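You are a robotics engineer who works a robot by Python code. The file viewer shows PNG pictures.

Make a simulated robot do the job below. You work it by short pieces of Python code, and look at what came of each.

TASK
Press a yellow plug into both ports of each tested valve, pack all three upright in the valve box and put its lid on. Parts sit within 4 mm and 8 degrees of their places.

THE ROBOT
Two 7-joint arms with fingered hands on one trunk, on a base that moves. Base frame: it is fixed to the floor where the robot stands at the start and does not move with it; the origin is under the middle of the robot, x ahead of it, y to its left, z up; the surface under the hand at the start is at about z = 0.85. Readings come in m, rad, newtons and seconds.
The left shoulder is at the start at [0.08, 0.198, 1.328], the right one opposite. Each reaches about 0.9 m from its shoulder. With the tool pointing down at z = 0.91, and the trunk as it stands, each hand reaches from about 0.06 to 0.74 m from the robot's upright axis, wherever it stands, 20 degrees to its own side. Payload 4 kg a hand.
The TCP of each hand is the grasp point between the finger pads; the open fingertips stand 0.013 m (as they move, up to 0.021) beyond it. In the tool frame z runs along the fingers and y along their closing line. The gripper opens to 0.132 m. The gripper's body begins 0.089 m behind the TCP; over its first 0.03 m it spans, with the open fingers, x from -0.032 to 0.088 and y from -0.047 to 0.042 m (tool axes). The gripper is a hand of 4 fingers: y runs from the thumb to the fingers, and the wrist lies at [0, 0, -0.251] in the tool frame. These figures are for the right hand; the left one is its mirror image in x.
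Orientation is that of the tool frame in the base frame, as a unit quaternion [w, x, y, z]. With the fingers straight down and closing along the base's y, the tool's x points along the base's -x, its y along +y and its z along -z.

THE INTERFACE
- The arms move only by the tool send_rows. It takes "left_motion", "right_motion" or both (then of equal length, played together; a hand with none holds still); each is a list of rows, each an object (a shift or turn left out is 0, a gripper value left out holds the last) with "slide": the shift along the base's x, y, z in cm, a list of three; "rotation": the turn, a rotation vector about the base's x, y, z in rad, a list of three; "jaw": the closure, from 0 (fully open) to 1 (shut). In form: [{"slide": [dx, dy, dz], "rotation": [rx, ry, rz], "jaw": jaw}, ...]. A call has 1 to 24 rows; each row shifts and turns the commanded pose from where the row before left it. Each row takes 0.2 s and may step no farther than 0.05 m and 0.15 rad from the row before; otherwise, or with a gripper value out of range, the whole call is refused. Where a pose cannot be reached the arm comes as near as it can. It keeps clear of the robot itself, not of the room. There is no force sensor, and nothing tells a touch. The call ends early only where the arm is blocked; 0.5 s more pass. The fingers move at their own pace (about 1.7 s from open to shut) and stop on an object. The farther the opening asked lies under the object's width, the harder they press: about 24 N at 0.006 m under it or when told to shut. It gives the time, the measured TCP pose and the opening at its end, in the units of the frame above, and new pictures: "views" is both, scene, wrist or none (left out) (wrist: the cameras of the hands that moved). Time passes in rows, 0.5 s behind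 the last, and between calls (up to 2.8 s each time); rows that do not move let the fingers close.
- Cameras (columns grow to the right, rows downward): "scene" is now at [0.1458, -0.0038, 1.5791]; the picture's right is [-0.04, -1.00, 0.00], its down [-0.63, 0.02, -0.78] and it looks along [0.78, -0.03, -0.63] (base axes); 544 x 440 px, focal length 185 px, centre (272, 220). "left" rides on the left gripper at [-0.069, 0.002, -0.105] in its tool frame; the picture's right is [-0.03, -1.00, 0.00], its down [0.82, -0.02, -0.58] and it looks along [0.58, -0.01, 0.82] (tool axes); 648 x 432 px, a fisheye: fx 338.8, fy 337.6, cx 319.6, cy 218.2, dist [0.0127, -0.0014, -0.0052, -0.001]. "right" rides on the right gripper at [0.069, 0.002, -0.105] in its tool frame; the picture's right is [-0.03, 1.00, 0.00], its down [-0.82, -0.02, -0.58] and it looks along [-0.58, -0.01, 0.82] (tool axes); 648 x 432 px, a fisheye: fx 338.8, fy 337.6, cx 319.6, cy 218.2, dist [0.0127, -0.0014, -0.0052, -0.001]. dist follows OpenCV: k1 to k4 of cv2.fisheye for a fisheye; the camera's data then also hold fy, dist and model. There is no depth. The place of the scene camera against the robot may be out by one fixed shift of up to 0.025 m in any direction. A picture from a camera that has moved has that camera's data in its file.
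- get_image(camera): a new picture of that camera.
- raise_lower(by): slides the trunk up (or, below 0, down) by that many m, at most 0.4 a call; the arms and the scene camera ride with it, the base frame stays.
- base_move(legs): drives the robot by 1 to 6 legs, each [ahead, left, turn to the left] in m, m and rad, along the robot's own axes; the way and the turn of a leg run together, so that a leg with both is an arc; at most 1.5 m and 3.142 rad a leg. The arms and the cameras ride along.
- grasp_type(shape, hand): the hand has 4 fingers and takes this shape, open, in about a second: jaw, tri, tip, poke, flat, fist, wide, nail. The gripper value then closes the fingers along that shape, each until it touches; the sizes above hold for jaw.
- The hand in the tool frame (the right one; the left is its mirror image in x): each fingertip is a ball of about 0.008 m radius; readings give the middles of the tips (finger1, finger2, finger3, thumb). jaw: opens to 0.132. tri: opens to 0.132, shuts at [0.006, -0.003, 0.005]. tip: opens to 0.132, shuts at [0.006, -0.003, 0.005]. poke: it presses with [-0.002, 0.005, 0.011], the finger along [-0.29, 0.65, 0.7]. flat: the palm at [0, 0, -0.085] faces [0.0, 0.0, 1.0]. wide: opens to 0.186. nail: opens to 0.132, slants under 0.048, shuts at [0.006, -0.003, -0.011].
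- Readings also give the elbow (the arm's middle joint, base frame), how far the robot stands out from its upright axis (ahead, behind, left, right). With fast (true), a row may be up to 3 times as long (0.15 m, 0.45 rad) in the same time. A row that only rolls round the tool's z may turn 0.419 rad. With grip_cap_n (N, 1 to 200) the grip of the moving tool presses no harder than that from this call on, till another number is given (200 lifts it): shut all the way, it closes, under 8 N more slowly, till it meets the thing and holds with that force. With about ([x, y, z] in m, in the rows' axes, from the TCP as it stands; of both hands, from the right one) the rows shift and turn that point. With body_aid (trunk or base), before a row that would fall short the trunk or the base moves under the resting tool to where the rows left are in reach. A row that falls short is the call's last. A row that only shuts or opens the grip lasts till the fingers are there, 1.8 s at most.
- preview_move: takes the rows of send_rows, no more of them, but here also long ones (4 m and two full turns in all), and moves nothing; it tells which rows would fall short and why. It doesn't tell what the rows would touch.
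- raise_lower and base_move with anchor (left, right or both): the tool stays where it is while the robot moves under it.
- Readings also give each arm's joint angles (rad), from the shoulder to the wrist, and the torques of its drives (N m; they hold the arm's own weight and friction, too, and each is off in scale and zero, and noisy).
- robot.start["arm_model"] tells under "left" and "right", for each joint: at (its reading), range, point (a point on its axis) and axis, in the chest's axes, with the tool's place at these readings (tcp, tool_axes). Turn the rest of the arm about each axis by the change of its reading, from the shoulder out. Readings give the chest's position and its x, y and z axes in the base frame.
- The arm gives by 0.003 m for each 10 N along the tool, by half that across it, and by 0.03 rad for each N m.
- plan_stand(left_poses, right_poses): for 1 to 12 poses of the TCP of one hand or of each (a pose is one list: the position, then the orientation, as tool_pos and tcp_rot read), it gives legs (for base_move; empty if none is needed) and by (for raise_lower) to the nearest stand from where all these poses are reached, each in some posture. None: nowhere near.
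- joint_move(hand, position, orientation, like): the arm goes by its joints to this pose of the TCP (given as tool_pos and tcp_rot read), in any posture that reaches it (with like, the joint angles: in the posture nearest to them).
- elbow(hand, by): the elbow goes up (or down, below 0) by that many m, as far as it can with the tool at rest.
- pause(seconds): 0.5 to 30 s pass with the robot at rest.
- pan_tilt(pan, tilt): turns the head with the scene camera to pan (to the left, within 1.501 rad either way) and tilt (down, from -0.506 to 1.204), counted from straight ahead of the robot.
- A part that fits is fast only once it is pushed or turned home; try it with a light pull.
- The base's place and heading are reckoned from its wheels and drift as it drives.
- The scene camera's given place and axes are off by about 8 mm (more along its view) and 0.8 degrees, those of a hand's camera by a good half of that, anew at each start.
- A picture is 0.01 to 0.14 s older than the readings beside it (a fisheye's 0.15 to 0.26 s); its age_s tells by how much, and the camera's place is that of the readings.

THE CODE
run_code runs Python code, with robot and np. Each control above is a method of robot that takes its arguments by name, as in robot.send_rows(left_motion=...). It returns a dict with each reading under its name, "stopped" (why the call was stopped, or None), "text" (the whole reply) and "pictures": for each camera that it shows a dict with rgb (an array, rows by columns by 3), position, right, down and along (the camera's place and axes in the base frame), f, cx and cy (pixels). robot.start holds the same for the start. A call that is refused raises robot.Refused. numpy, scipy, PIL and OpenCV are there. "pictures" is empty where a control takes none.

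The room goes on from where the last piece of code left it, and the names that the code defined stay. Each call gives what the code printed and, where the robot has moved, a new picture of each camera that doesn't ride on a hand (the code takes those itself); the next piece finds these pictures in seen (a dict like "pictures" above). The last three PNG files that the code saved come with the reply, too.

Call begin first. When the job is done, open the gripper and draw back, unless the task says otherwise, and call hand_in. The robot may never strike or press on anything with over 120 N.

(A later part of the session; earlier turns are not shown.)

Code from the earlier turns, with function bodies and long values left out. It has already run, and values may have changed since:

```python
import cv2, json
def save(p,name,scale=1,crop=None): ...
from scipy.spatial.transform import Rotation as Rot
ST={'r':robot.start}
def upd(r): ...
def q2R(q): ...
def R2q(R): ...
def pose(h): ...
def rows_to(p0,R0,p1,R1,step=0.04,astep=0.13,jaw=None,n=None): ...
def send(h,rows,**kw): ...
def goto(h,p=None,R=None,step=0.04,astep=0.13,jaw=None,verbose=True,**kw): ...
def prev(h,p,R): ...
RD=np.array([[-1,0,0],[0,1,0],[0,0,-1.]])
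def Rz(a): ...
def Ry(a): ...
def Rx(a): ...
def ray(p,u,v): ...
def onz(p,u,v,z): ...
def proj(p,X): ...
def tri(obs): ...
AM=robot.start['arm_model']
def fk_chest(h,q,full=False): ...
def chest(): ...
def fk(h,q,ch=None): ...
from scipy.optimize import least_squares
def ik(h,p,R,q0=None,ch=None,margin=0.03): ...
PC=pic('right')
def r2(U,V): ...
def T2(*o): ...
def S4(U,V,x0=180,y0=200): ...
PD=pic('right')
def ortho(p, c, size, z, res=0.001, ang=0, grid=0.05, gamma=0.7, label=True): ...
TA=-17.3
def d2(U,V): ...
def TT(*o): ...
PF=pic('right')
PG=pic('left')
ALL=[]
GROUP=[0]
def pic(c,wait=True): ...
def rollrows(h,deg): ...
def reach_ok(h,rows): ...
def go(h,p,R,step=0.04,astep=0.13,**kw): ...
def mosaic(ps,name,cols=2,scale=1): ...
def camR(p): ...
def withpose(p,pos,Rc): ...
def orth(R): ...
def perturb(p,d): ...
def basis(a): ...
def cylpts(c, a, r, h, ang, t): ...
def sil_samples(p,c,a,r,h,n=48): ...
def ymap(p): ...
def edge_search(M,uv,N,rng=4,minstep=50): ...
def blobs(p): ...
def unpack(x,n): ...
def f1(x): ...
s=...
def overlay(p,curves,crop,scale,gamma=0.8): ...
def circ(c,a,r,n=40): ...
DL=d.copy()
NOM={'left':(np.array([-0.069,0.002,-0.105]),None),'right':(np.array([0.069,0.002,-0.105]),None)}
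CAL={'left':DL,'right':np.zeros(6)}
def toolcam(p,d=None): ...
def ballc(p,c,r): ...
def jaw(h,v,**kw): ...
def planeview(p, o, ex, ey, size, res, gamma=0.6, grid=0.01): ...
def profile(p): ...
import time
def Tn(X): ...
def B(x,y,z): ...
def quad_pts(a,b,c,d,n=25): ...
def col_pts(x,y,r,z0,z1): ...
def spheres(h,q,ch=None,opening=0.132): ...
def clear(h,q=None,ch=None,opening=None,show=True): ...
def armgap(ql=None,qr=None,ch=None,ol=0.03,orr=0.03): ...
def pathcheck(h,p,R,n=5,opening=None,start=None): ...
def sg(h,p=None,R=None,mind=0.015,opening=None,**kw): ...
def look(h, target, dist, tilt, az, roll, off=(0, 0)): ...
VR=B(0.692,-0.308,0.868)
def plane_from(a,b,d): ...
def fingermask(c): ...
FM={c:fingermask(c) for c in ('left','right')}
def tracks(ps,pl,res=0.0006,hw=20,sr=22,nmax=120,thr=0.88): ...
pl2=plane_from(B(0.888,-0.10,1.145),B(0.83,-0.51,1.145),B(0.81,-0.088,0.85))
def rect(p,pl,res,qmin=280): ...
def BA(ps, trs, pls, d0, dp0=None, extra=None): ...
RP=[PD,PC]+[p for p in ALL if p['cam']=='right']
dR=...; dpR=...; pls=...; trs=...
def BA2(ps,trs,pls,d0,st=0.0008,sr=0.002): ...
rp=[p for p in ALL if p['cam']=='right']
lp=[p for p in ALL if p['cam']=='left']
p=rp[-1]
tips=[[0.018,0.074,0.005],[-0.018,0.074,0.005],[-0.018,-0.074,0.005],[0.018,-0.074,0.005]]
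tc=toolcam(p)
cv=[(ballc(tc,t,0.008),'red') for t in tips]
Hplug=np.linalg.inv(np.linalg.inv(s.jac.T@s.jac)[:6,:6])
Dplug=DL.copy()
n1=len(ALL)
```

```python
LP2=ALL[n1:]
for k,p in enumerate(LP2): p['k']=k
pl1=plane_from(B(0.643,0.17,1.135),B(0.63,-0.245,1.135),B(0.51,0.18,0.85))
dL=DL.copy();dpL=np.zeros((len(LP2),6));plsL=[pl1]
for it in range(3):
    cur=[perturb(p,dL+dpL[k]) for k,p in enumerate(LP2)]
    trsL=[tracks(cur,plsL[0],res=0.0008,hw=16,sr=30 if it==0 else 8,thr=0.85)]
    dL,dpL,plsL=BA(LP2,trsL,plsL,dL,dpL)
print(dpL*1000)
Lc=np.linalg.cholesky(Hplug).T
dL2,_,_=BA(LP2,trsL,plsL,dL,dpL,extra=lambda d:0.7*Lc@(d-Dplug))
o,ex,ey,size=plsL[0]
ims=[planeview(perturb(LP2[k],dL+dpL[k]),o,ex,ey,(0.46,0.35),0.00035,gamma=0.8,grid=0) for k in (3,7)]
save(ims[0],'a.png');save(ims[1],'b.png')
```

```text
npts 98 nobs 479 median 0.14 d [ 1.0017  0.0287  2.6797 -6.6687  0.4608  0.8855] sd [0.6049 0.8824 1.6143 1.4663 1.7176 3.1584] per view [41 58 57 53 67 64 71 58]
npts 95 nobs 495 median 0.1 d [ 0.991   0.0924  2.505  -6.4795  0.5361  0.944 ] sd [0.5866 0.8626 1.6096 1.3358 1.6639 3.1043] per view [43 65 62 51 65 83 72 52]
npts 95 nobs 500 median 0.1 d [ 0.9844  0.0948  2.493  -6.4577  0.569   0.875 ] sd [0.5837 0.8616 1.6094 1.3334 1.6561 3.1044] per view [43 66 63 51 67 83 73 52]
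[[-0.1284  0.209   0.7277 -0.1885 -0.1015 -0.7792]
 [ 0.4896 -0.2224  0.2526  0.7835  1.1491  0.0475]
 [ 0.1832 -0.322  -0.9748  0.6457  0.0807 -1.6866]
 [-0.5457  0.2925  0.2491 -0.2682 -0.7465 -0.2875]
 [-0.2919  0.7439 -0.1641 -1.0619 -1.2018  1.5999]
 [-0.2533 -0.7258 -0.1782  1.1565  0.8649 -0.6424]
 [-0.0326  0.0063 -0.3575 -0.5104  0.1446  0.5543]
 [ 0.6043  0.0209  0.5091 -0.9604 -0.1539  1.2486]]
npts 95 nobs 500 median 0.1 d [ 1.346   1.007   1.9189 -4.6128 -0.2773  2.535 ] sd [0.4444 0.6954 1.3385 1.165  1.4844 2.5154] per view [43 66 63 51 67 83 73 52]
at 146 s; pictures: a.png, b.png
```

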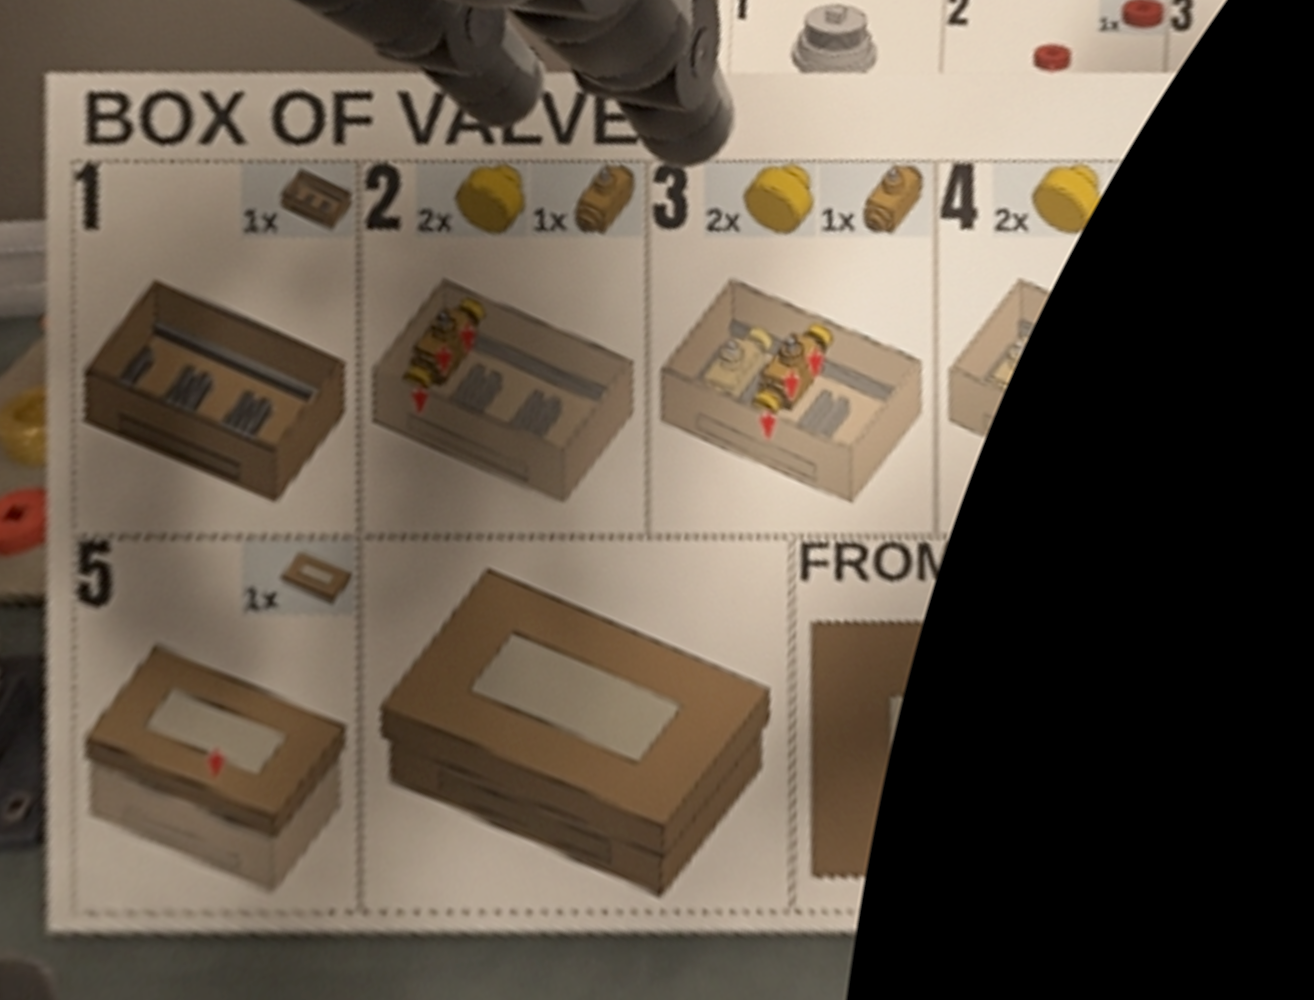

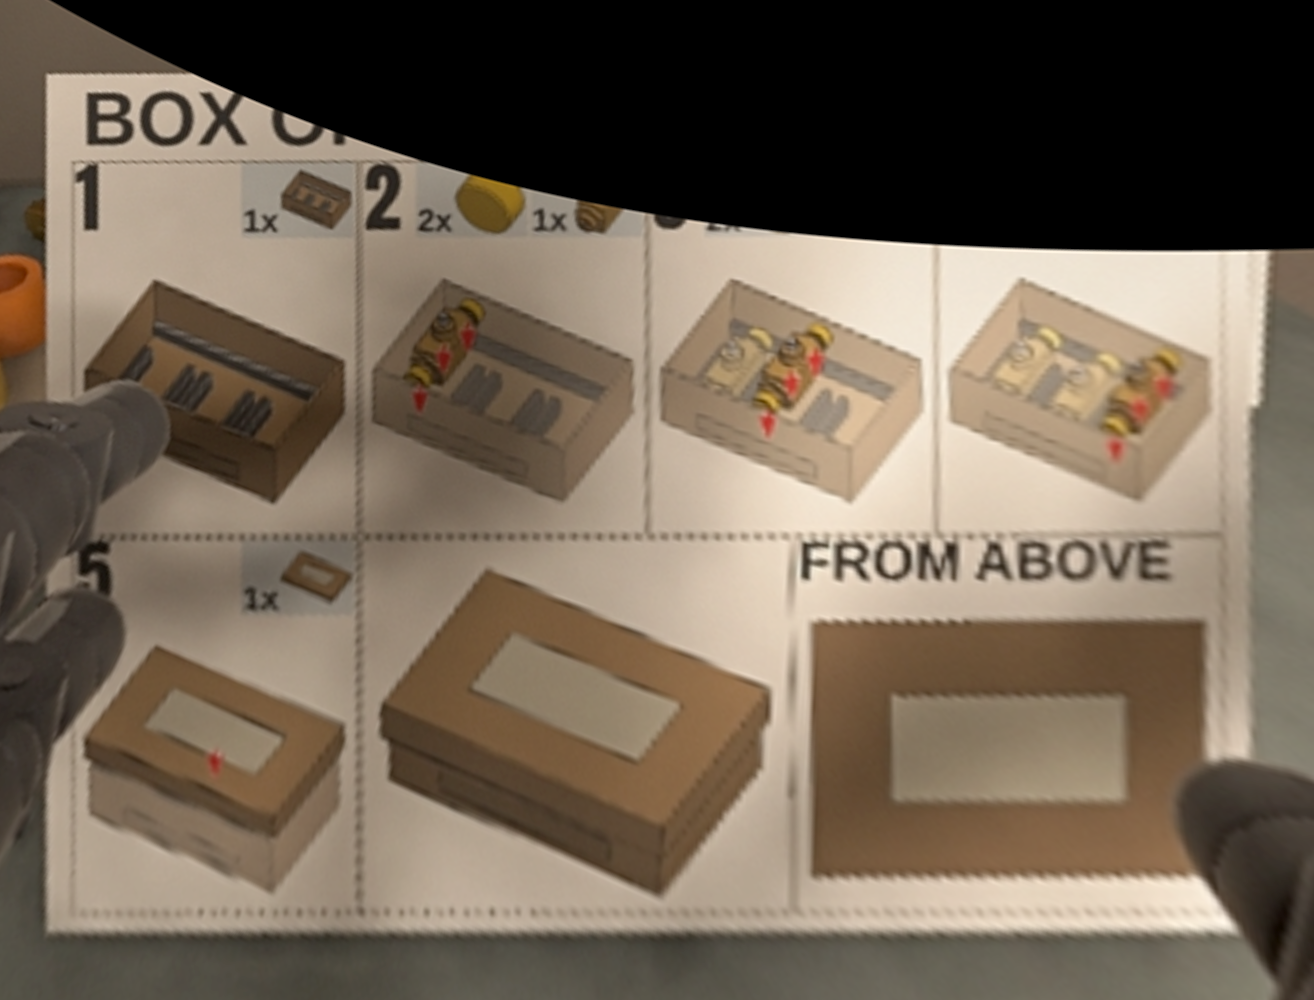

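```python
CAL['left']=dL2
def cal(p): return perturb(p,CAL[p['cam']])
VP=[perturb(p,dR+dpR[k]) for k,p in enumerate(RP)][3:]
def zoom(p,X,half=60,scale=5,curves=(),gamma=0.7):
    u,v=proj(p,X)[0].round().astype(int); crop=(u-half,v-half,u+half,v+half)
    return overlay(p,curves,crop,scale,gamma),crop
Z=[zoom(p,VR+[0,0,0.005],half=64,scale=5) for p in VP[:6]]
mosaic([z[0] for z in Z[:4]],'a.png');mosaic([z[0] for z in Z[4:]],'b.png'); print([z[1] for z in Z])
```

```text
[(np.int64(255), np.int64(83), np.int64(383), np.int64(211)), (np.int64(253), np.int64(88), np.int64(381), np.int64(216)), (np.int64(218), np.int64(132), np.int64(346), np.int64(260)), (np.int64(253), np.int64(178), np.int64(381), np.int64(306)), (np.int64(265), np.int64(181), np.int64(393), np.int64(309)), (np.int64(339), np.int64(139), np.int64(467), np.int64(267))]
at 146 s; pictures: a.png, b.png
```

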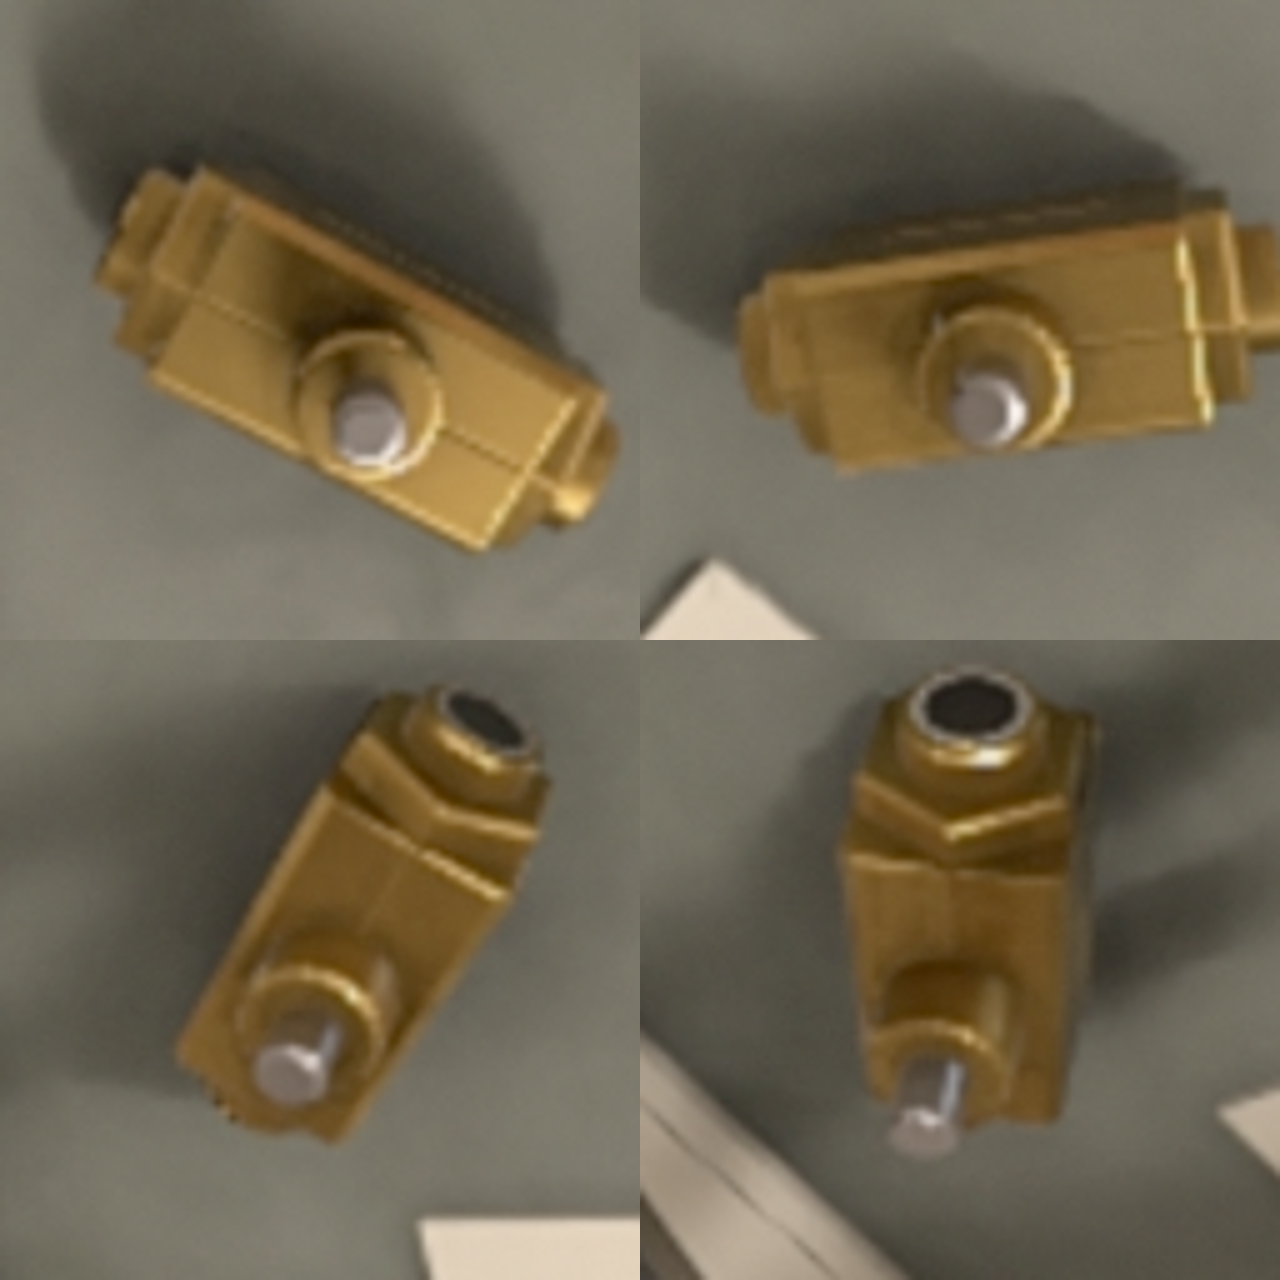

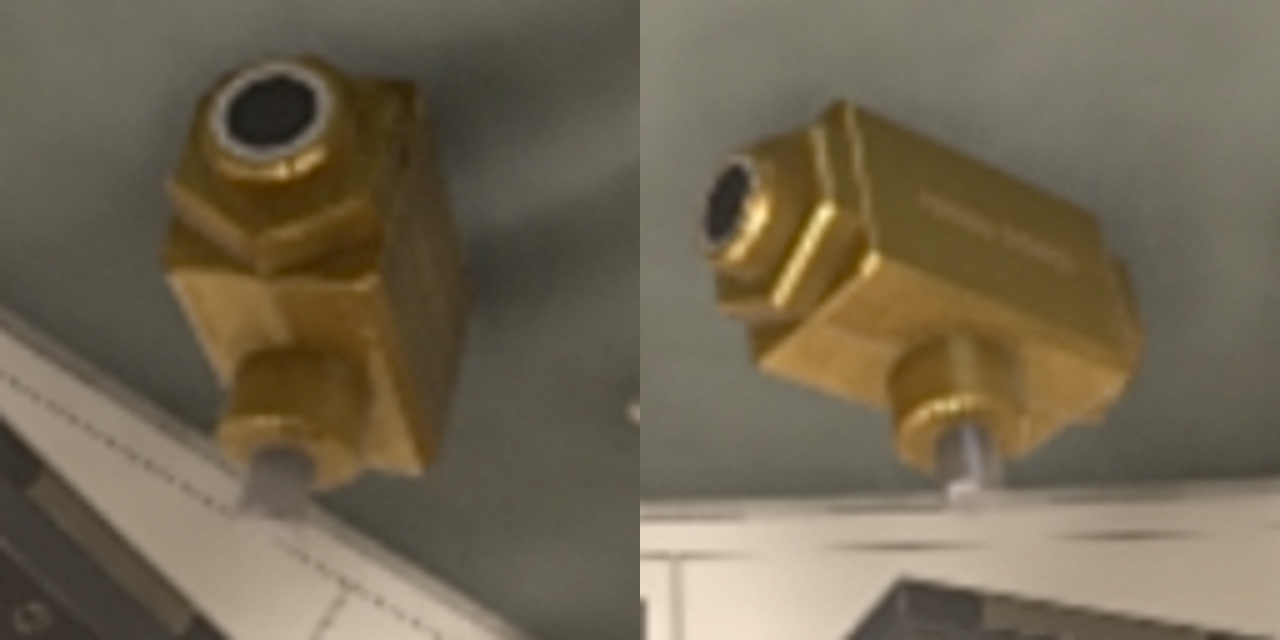

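```python
def zp(i,U,V):
    U%=640;V%=640; c=Z[i][1]; return (VP[i],c[0]+U/5-0.5,c[1]+V/5-0.5)
F=dict(stem={0:(368,432),1:(987,413),2:(290,1073),3:(922,1135),4:(277,505),5:(965,493)},
 port={2:(483,720),3:(970,706),4:(272,110),5:(730,203)},
 A={0:(575,400),1:(1180,243),2:(333,797),3:(850,858),4:(170,268),5:(762,365)},
 Bc={0:(484,548),1:(1208,425),2:(503,895),3:(1065,872),4:(378,285),5:(873,262)},
 C={0:(238,205),1:(825,290),2:(178,1055)},D={0:(152,378),1:(838,472),2:(338,1140),3:(1058,1118),4:(425,473),5:(1130,375)},
 bot={3:(1098,715),4:(413,83),5:(843,100)},hexa={0:(560,488),2:(440,812),3:(948,835),4:(255,240),5:(778,305)},
 bon={0:(372,402),1:(995,380),2:(312,1030),3:(938,1075),4:(290,452),5:(958,440)})
X={k:tri([zp(i,*uv) for i,uv in v.items()]) for k,v in F.items()}
c=np.mean([X[k][0] for k in ('A','Bc','C','D')],0); ax=X['A'][0]+X['Bc'][0]-X['C'][0]-X['D'][0]; yaw=np.degrees(np.arctan2(ax[1],ax[0])); print(c,Tn(c),yaw,yaw-TA)
for k,v in X.items(): print(k,(Rz(-yaw)@(v[0]-[c[0],c[1],0.85])*1000).round(1),np.abs(v[1]).max())
```

```text
[ 0.5619 -0.5018  0.8848] [ 0.6857 -0.312   0.8848] -148.3429254964694 -131.0429254964694
stem [-0.3  0.2 55.5] 2.2
port [36.3  0.9 19.1] 0.8
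A [24.1 12.6 35.2] 0.7
Bc [ 24.5 -12.6  34.2] 1.9
C [-24.1  12.7  34.7] 3.5
D [-24.5 -12.7  35.3] 1.5
bot [ 24.8 -12.6   5. ] 0.8
hexa [29.6  0.7 34.1] 1.3
bon [-0.3  0.5 46.6] 1.5
at 146 s; pictures: none, as the robot has not moved
```

```python
ZT=0.854
upd(robot.raise_lower(by=ST['r']['trunk travel left (down, up)'][1]-0.002))
def RB(): 
    x,y,th=ST['r']['robot x, y, heading']; return np.array([x,y,0]),Rz(np.degrees(th))
def rob(p,R=None):
    o,Q=RB(); return (o+Q@np.array(p)) if R is None else (o+Q@np.array(p),Q@R)
sg('left',*rob([0.45,0.2,1.24],Ry(-45)@RD))
sg('right',*rob([0.45,-0.35,1.2],Rz(-20)@Ry(-35)@RD@Rz(270)))
sg('right',*rob([0.45,-0.2,1.24],Ry(-40)@RD@Rz(190)))
print(ST['r']['text'])
```

```text
left at [0.4462 0.2017 1.2418] err mm [-2.1998  1.2501  1.8   ] ang 0.31 open 0.1319 t 149.7
left {}
right at [ 0.4475 -0.3451  1.2001] err mm [-0.3498  4.4498  0.1   ] ang 0.24 open 0.132 t 151.7
right {}
STOPPED: stopped in row 4 (right hand): the arm was blocked (arm near the robot's body); the commanded pose is now the measured one
right at [ 0.4473 -0.3177  1.2078] err mm [  -0.6998 -118.1501  -32.2   ] ang 77.67 open 0.132 t 153.0
right {}
t: 153.0
left_tool_pos: [0.4477, 0.2029, 1.2403]
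left_tcp_rot: [0.383, 0.003, 0.924, 0.0]
left_opening: 0.1319
left_shape: jaw
left_fingertips: [[-0.0181, 0.0741, 0.0048], [0.018, 0.0739, 0.0046], [0.018, -0.0736, 0.0048], [-0.0179, -0.073, 0.0046]]
left_joint angles: [0.031, -0.654, 1.183, 2.128, 2.271, 2.377, -2.484]
left_joint torques: [-0.58, 4.14, 9.82, 3.97, -0.09, -0.31, 0.0]
left_elbow: [0.0942, 0.197, 1.1657]
right_tool_pos: [0.4473, -0.3177, 1.2078]
right_tcp_rot: [0.148, -0.665, 0.675, -0.283]
right_opening: 0.132
right_shape: jaw
right_fingertips: [[0.0184, 0.0745, 0.0044], [-0.0176, 0.0742, 0.0047], [-0.0187, -0.0745, 0.0055], [0.0182, -0.0745, 0.0048]]
right_joint angles: [0.325, -0.742, 1.391, 1.831, 2.306, 2.309, -1.152]
right_joint torques: [0.01, 3.24, 12.19, 5.46, -0.08, -0.35, 0.0]
right_elbow: [0.097, -0.2018, 1.1894]
right joints allow a turn about the tool's z of: [4.538, 0.0]
trunk travel left (down, up): [-0.835, 0.005]
robot x, y, heading: [-0.0018, 0.0009, -0.001]
stands out: [0.523, 0.275, 0.287, 0.388]
chest position: [0.0026, 0.0, 1.4252]
chest axes: [[1.0, 0.0, -0.001], [0.0, 1.0, 0.0003], [0.001, -0.0003, 1.0]]
head pan, tilt: [-0.199, 0.901]
stopped in row 4 (right hand): the arm was blocked (arm near the robot's body); the commanded pose is now the measured one
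at 153 s; pictures: scene
```

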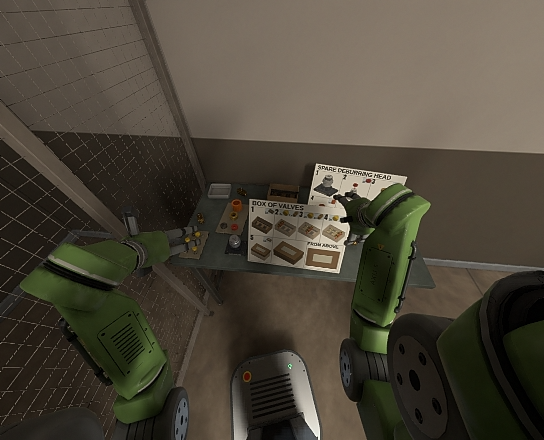

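```python
sg('right',*rob([0.55,-0.3,1.25],Rz(-10)@Ry(-40)@RD@Rz(260)))
sg('right',*rob([0.55,-0.2,1.25],Ry(-40)@RD@Rz(185)))
sg('left',*rob([0.5,0.2,1.25],Ry(-45)@RD))
def base_to(xT,yT,hT=0,turn_first=True):
    o,Q=RB(); th=ST['r']['robot x, y, heading'][2]; tgt=B(xT,yT,0); dth=np.radians(TA+hT)-th
    legs=[]
    if turn_first:
        if abs(dth)>0.01: legs.append([0,0,float(dth)]); Q=Rz(TA+hT)
        d=Q.T@(tgt-o)
        if np.hypot(d[0],d[1])>0.004: legs.append([float(d[0]),float(d[1]),0])
    else:
        d=Q.T@(tgt-o)
        if np.hypot(d[0],d[1])>0.004: legs.append([float(d[0]),float(d[1]),0])
        if abs(dth)>0.01: legs.append([0,0,float(dth)])
    r=upd(robot.base_move(legs=legs)); GROUP[0]+=1
    print('base',Tn(RB()[0]),np.degrees(r['robot x, y, heading'][2])-TA,'t',r['t']); clear('left');clear('right'); return r
print(pose('left')[0],pose('right')[0])
if min(pose('left')[0][2],pose('right')[0][2])>1.23:
    base_to(0.15,0.16)
```

```text
right at [ 0.5485 -0.3013  1.249 ] err mm [ 0.6003 -1.6502 -1.    ] ang 0.33 open 0.132 t 154.1
right {}
right at [ 0.5487 -0.1977  1.2512] err mm [0.7003 1.9499 1.2   ] ang 0.38 open 0.132 t 157.7
right {}
left at [0.4987 0.2003 1.249 ] err mm [ 0.3003 -0.0999 -1.    ] ang 0.18 open 0.1319 t 159.3
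left {}
[0.4987 0.2003 1.249 ] [ 0.5491 -0.1981  1.251 ]
base [0.1462 0.1621 0.    ] 0.2258577051014683 t 162.6
left {}
right {}
at 163 s; pictures: scene
```

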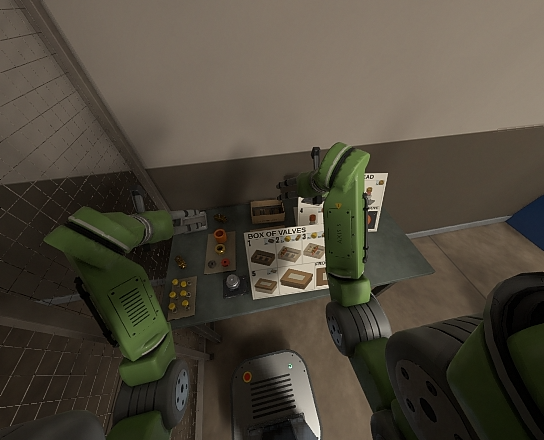

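```python
upd(robot.pan_tilt(pan=0,tilt=0.85))
def chT(x,y,z=1.425,hT=0): return (B(x,y,z),Rz(TA+hT))
def ik_fix(h,p,R,q0,ch,j2):
    lim=np.array(AM[h]['range']); lo=lim[:,0]+0.01; hi=lim[:,1]-0.01; idx=[0,2,3,4,5,6]
    def full(x): q=np.zeros(7);q[idx]=x;q[1]=j2;return q
    def f(x):
        pp,RR=fk(h,full(x),ch); return np.r_[pp-p,0.2*Rot.from_matrix(RR@R.T).as_rotvec()]
    s=least_squares(f,np.clip(np.array(q0)[idx],lo[idx]+1e-3,hi[idx]-1e-3),bounds=(lo[idx],hi[idx]),max_nfev=30); return full(s.x),np.linalg.norm(s.fun)
def family(h,p,R,ch,q0=None,opening=0.03,j2s=np.arange(-0.6,1.6,0.2)):
    out=[]
    if q0 is None: q0=[0,0.5,0.6,0.6,2.4,2.1,0]
    for j2 in j2s:
        q,e=ik_fix(h,p,R,q0,ch,j2)
        if e<0.001:
            c=clear(h,q,ch,opening,False); k=min(c,key=lambda k:c[k][0]); out.append((q,k,c[k],c['sheet1']))
    return out
t0=time.time()
for bx,by in [(0.15,0.16),(0.25,0.16),(0.33,0.16)]:
  for h in ('right','left'):
    for tilt in (0,15):
        R=Rz(TA)@Ry(-tilt)@RD@(np.eye(3) if h=='right' else Rz(180))
        fam=family(h,B(0.972,0.048,0.885),R,chT(bx,by))
        print(bx,by,h,tilt,[(round(f[0][1],1),f[3]) for f in fam])
print(time.time()-t0)
```

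```text
0.15 0.16 right 0 []
0.15 0.16 right 15 []
0.15 0.16 left 0 []
0.15 0.16 left 15 []
0.25 0.16 right 0 []
0.25 0.16 right 15 []
0.25 0.16 left 0 []
0.25 0.16 left 15 []
0.33 0.16 right 0 []
0.33 0.16 right 15 [(np.float64(0.4), (-0.035, 'elbow')), (np.float64(0.6), (-0.039, 'elbow'))]
0.33 0.16 left 0 []
0.33 0.16 left 15 []
18.359508991241455
at 164 s; pictures: scene
```

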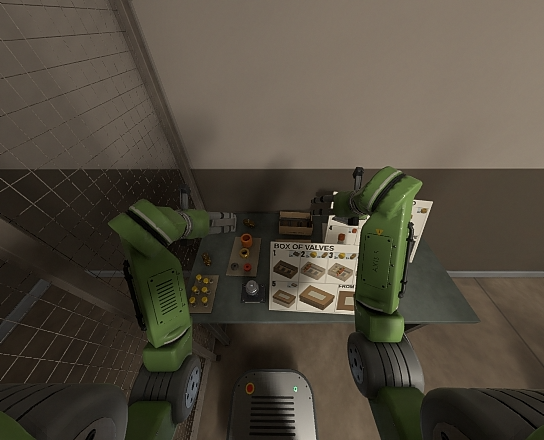

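```python
p=cal(ALL[3]); save(p,'a.png',2); print(p['id'],p['position'])
p2=cal(ALL[4]); save(p2,'b.png',2)
upd(robot.pan_tilt(pan=0,tilt=1.2)); s5=pic('scene'); save(s5,'c.png',2); print(s5['position'],RB())
```

```text
3 [0.7407 0.2033 1.131 ]
[0.2853 0.0807 1.6268] (array([0.1876, 0.1112, 0.    ]), array([[ 0.9559,  0.2936,  0.    ],
       [-0.2936,  0.9559, -0.    ],
       [-0.    ,  0.    ,  1.    ]]))
at 165 s; pictures: scene, a.png, b.png, c.png
```

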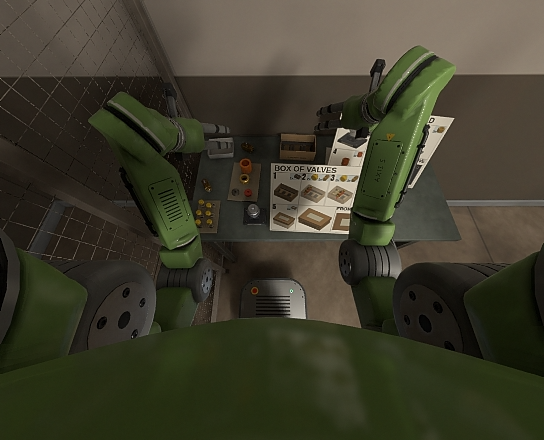

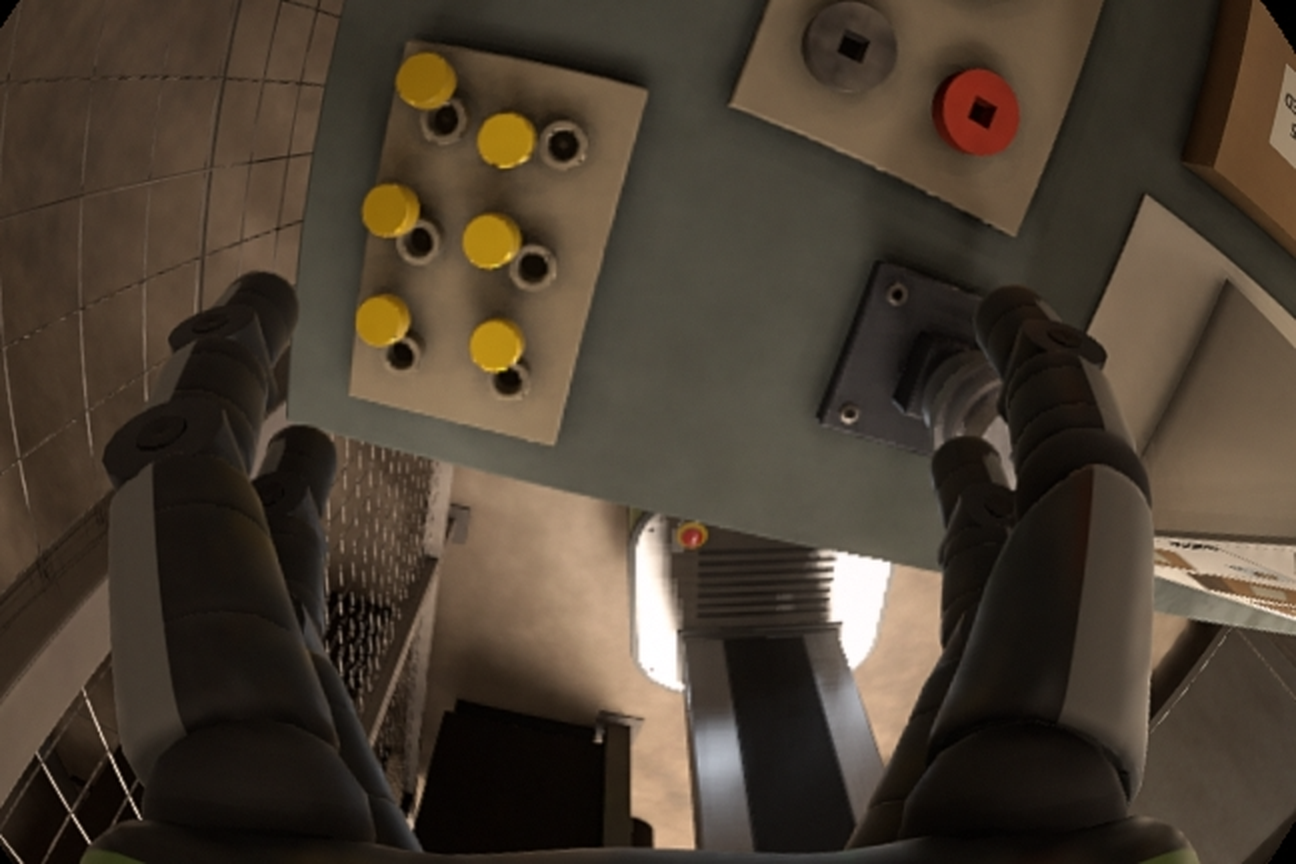

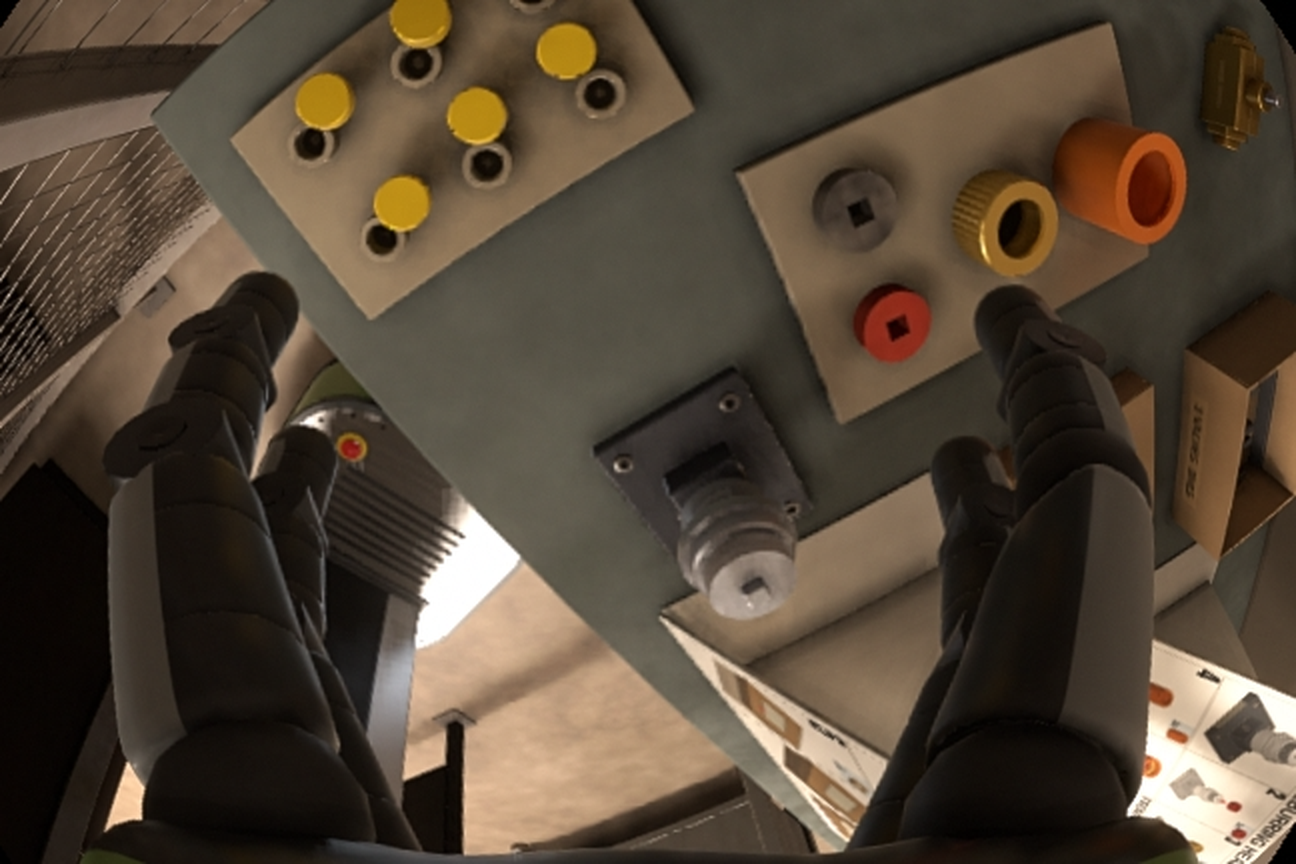

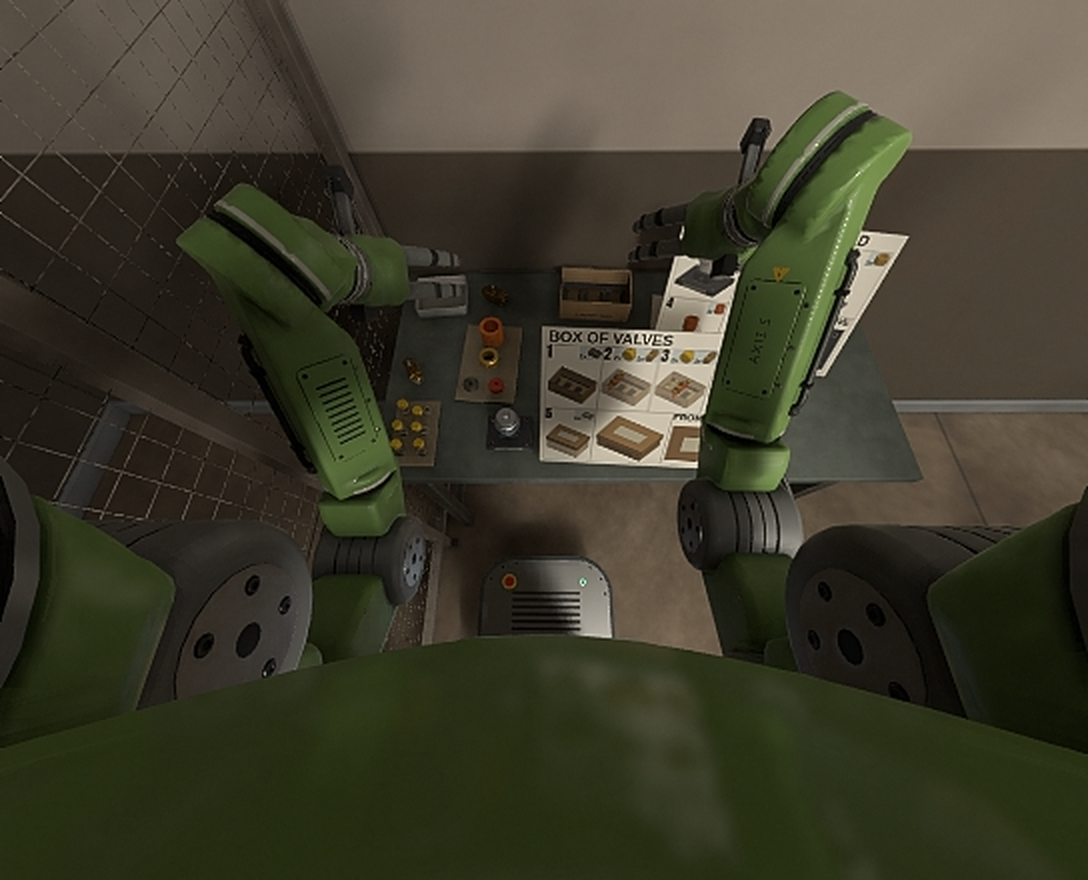

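```python
pl0=cal(dict(robot.start['pictures'].get('left',PG),cam='left')) if False else None
c3=cal(ALL[3]);c4=cal(ALL[4]);cg=cal(PG)
print('estop',tri([(c3,*d2(692,535)),(c4,*d2(351,446)),(cg,*d2(717,729))]))
print('col R foot',tri([(c3,*d2(838,624)),(c4,*d2(420,603))]))
for z in (0.24,0.28): print(z,onz(c3,*d2(838,624),z),onz(c3,*d2(681,630),z))
# vertical edges of column: intersect with assumed y=+-0.1
for U,V in [(838,624),(884,762),(681,630),(695,848)]:
    w=ray(c3,*d2(U,V)); print([ (c3['position']+w*(x-c3['position'][0])/w[0]).round(3) for x in (0.0,-0.05)])
print(robot.plan_stand(right_poses=[list(B(0.972,0.048,0.885))+R2q(Rz(TA)@RD)])['text'])
print(robot.plan_stand(left_poses=[list(B(0.972,0.048,0.885))+R2q(Rz(TA)@RD)])['text'])
```

```text
estop (array([0.1376, 0.1244, 0.2343]), [array([-0.5, -0.1]), array([ 0.8, -0. ]), array([-0.1,  0.5])])
col R foot (array([-0.2479, -0.2255,  0.0412]), [array([0.1, 0.6]), array([ 0.2, -0.6])])
0.24 [-0.0645 -0.1464  0.24  ] [-0.0607  0.137   0.24  ]
0.28 [-0.0284 -0.1307  0.28  ] [-0.0247  0.14    0.28  ]
[array([ 0.   , -0.118,  0.311]), array([-0.05 , -0.14 ,  0.256])]
[array([-0.   , -0.115,  0.602]), array([-0.05 , -0.137,  0.567])]
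[array([0.   , 0.142, 0.307]), array([-0.05 ,  0.138,  0.252])]
[array([0.   , 0.146, 0.71 ]), array([-0.05 ,  0.143,  0.682])]
legs: [[0.3, 0.0, 0.0]]
by: -0.1
legs: [[0.3, -0.15, 0.0]]
by: -0.1
at 165 s; pictures: scene
```

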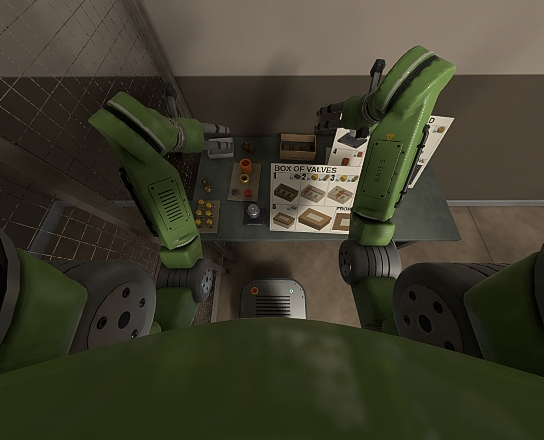

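```python
KM={}
for h in ('left','right'):
    m=AM[h]; ax=np.array(m['axis']); ax/=np.linalg.norm(ax,axis=1)[:,None]
    K=[np.array([[0,-a[2],a[1]],[a[2],0,-a[0]],[-a[1],a[0],0]]) for a in ax]
    KM[h]=(ax,np.array(m['point']),np.array(m['at']),K,[k@k for k in K],np.array(m['tcp']),orth(np.array(m['tool_axes']).T),np.array(m['range']))
I3=np.eye(3)
def fkJ(h,q):
    ax,pt,at,K,K2,tcp,R0,_=KM[h]; R=I3;t=np.zeros(3);P=np.empty((7,3));A=np.empty((7,3))
    for i in range(7):
        P[i]=R@pt[i]+t;A[i]=R@ax[i];d=q[i]-at[i];Ri=I3+np.sin(d)*K[i]+(1-np.cos(d))*K2[i]
        R=R@Ri;t=P[i]-R@pt[i]
    p=R@tcp+t
    return p,R@R0,P,A
def fk_chest(h,q,full=False):
    p,R,P,A=fkJ(h,q); return (p,R,P) if full else (p,R)
def logR(R):
    v=np.array([R[2,1]-R[1,2],R[0,2]-R[2,0],R[1,0]-R[0,1]])/2; s=np.linalg.norm(v); c=(np.trace(R)-1)/2
    return v if s<1e-9 else v/s*np.arctan2(s,c)
def ik(h,p,R,q0=None,ch=None,margin=0.03,fix=None,iters=60):
    c,C=ch or chest(); p=C.T@(np.array(p)-c); R=C.T@R; lim=KM[h][7]; lo=lim[:,0]+margin;hi=lim[:,1]-margin
    q=np.clip(np.array(ST['r'][h+'_joint angles'] if q0 is None else q0,float),lo,hi)
    if fix is not None: q[1]=fix
    for it in range(iters):
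        pp,RR,P,A=fkJ(h,q); e=np.r_[p-pp,0.2*logR(R@RR.T)]; en=np.linalg.norm(e)
        if en<2e-5: break
        J=np.vstack([np.cross(A,pp-P).T,0.2*A.T])
        if fix is not None: J[:,1]=0
        for _ in range(3):
            dq=J.T@np.linalg.solve(J@J.T+(1e-5+0.02*en*en)*np.eye(6),e)
            b=((q<=lo+1e-9)&(dq<0))|((q>=hi-1e-9)&(dq>0))
            if not b.any(): break
            J[:,b]=0
        m=np.abs(dq).max(); q=np.clip(q+dq*min(1,0.3/max(m,1e-9)),lo,hi)
    return q,en
def family(h,p,R,ch,q0=None,opening=0.03,j2s=np.arange(-0.6,1.7,0.1)):
    out=[]
    if q0 is None: q0=[0,0.5,0.6,0.6,2.4,2.1,0]
    for j2 in j2s:
        q,e=ik(h,p,R,q0,ch,0.01,fix=j2,iters=30)
        if e<0.0005:
            c=clear(h,q,ch,opening,False); k=min(c,key=lambda k:c[k][0]); out.append((q,k,c[k],c['sheet1']))
    return out
t0=time.time()
for bx,by,cz in [(0.36,0.2,1.425),(0.42,0.2,1.425),(0.46,0.2,1.425),(0.42,0.2,1.39)]:
  for h in ('right','left'):
    for tilt in (0,15):
        R=Rz(TA)@Ry(-tilt)@RD@(np.eye(3) if h=='right' else Rz(180))
        fam=family(h,B(0.972,0.048,0.885),R,chT(bx,by if h=='right' else 0.0,cz))
        print(bx,cz,h,tilt,[(round(float(f[0][1]),1),f[3][0]) for f in fam], fam[-1][0] if fam else '')
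print(time.time()-t0)
```

```text
0.36 1.425 right 0 [(0.5, 0.014), (0.6, -0.008), (0.7, -0.013), (0.8, -0.013)] [-0.0853  0.8    -0.3129  1.0676  2.5361  1.8903  1.0506]
0.36 1.425 right 15 [(0.1, -0.03), (0.2, -0.042), (0.3, -0.038), (0.4, -0.035), (0.5, -0.035), (0.6, -0.035)] [-0.0971  0.6    -0.4007  1.4829  2.595   1.7085  1.1471]
0.36 1.425 left 0 [(0.7, 0.02), (0.8, 0.011), (0.9, 0.012)] [-0.273   0.9    -0.3225  0.9005  2.5869  1.7841  1.2889]
0.36 1.425 left 15 [(0.2, -0.011), (0.3, -0.032), (0.4, -0.035), (0.5, -0.037), (0.6, -0.038)] [-0.3087  0.6    -0.2614  1.3074  2.5553  1.675   1.3768]
0.42 1.425 right 0 [(0.1, -0.005), (0.2, -0.03), (0.3, -0.036), (0.4, -0.037), (0.5, -0.036), (0.6, -0.037)] [-0.0961  0.6    -0.3682  1.4707  2.4207  2.1067  0.9459]
0.42 1.425 right 15 [(-0.2, -0.039), (-0.1, -0.037), (-0.0, -0.038), (0.1, -0.042), (0.2, -0.045), (0.3, -0.046), (0.4, -0.046)] [-0.1113  0.4    -0.3808  1.7472  2.5397  1.8229  1.107 ]
0.42 1.425 left 0 [(0.2, 0.028), (0.3, -0.015), (0.4, -0.024), (0.5, -0.027), (0.6, -0.027), (0.7, -0.026)] [-0.3056  0.7    -0.4195  1.3764  2.46    2.0376  1.1945]
0.42 1.425 left 15 [(-0.1, -0.026), (-0.0, -0.04), (0.1, -0.046), (0.2, -0.05), (0.3, -0.053), (0.4, -0.053), (0.5, -0.052)] [-0.3507  0.5    -0.4319  1.6674  2.4906  1.7995  1.3557]
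0.46 1.425 right 0 [(-0.1, -0.019), (-0.0, -0.035), (0.1, -0.036), (0.2, -0.034), (0.3, -0.036), (0.4, -0.035), (0.5, -0.029)] [-0.1049  0.5    -0.4222  1.6842  2.3646  2.2006  0.8986]
0.46 1.425 right 15 [(-0.5, -0.01), (-0.4, -0.039), (-0.3, -0.037), (-0.2, -0.039), (-0.1, -0.044), (-0.0, -0.048), (0.1, -0.05), (0.2, -0.051), (0.3, -0.05)] [-0.1233  0.3    -0.4169  1.9146  2.5158  1.8667  1.0969]
0.46 1.425 left 0 [(-0.0, -0.001), (0.1, -0.022), (0.2, -0.026), (0.3, -0.027), (0.4, -0.026), (0.5, -0.023)] [-0.3319  0.5    -0.2852  1.5202  2.3915  2.1571  1.1523]
0.46 1.425 left 15 [(-0.3, -0.026), (-0.2, -0.043), (-0.1, -0.05), (-0.0, -0.056), (0.1, -0.059), (0.2, -0.062), (0.3, -0.062)] [-0.3853  0.3    -0.2644  1.7474  2.4495  1.8691  1.3521]
0.42 1.39 right 0 [(0.1, -0.036), (0.2, -0.039), (0.3, -0.048), (0.4, -0.054), (0.5, -0.054), (0.6, -0.05)] [-0.0961  0.6    -0.3526  1.5655  2.3106  2.2852  0.8357]
0.42 1.39 right 15 [(-0.3, -0.04), (-0.2, -0.037), (-0.1, -0.046), (-0.0, -0.054), (0.1, -0.059), (0.2, -0.062), (0.3, -0.062), (0.4, -0.062)] [-0.1113  0.4    -0.3532  1.8308  2.4618  1.9797  1.0259]
0.42 1.39 left 0 [(0.2, -0.023), (0.3, -0.035), (0.4, -0.043), (0.5, -0.045), (0.6, -0.042), (0.7, -0.036)] [-0.3056  0.7    -0.4136  1.4829  2.3578  2.2122  1.0924]
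0.42 1.39 left 15 [(-0.2, -0.02), (-0.1, -0.045), (-0.0, -0.054), (0.1, -0.061), (0.2, -0.062), (0.3, -0.059), (0.4, -0.058), (0.5, -0.059)] [-0.3506  0.5    -0.4104  1.757   2.4152  1.9543  1.2701]
6.165288209915161
at 165 s; pictures: none, as the robot has not moved
```

```python
Rt=Rz(60)@Ry(-75)@RD@Rz(270)
p,R=rob([0.42,-0.02,1.2],Rt); print(R[:,0],R[:,2])
print(ik('right',p,R)); 
w,q,e=pathcheck('right',p,R); print(w,q,e,armgap(qr=q,ol=.13,orr=.13))
prev('right',p,R)
```

```text
[ 0.6811 -0.7322  0.    ] [ 0.7073  0.6578 -0.2588]
(array([-0.127 , -0.0112,  0.2389,  2.5356,  2.8323,  2.4814, -1.3085]), np.float64(0.08138330655997456))
{'sheet1': (0.027, 'finger'), 'sheet2': (0.217, 'finger'), 'head': (0.221, 'finger'), 'orange': (0.39, 'finger'), 'fence': (0.374, 'finger'), 'wall': (0.388, 'finger'), 'table': (0.226, 'mid')} [-0.1313 -0.0099  0.1971  2.5656  2.8623  2.4278 -1.2727] 0.07890449517624992 (0.081, 'finger', 'finger')
right hand would fall short: row 5, 6, 7, 8 (row 5: joint 4, 5 at its end (1 is at the shoulder); short by 0.007 m and 0.052 rad; another posture of the arm reaches the last pose; with body_aid the robot looks for a place from which the rows are in reach)
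right fingertips at the last pose, as now bent (base frame): [[0.585, -0.054, 1.126], [0.561, -0.028, 1.126], [0.588, -0.002, 1.269], [0.613, -0.028, 1.269]]
at 165 s; pictures: scene
```

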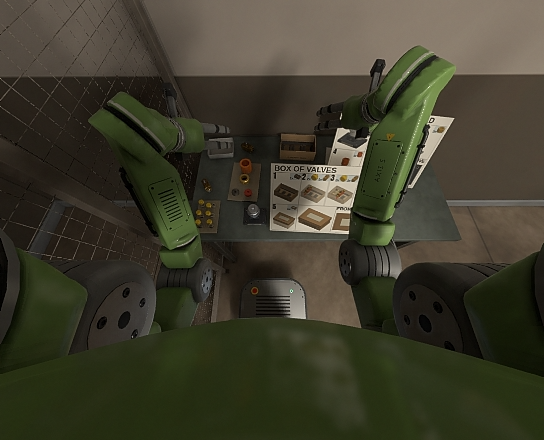

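```python
save(PF,'a.png',1.5)
upd(robot.pan_tilt(pan=-1.45,tilt=0.45)); s6=pic('scene'); save(s6,'b.png',2)
sg('right',*rob([0.45,-0.5,1.25],Rz(-40)@Ry(-40)@RD@Rz(185)))
p=pic('right'); save(p,'c.png',2); upd(robot.pan_tilt(pan=0,tilt=0.9));
```

```text
right at [ 0.469  -0.4973  1.2499] err mm [-1.9621  1.5868 -0.1   ] ang 0.24 open 0.132 t 170.5
right {}
at 173 s; pictures: scene, a.png, b.png, c.png
```

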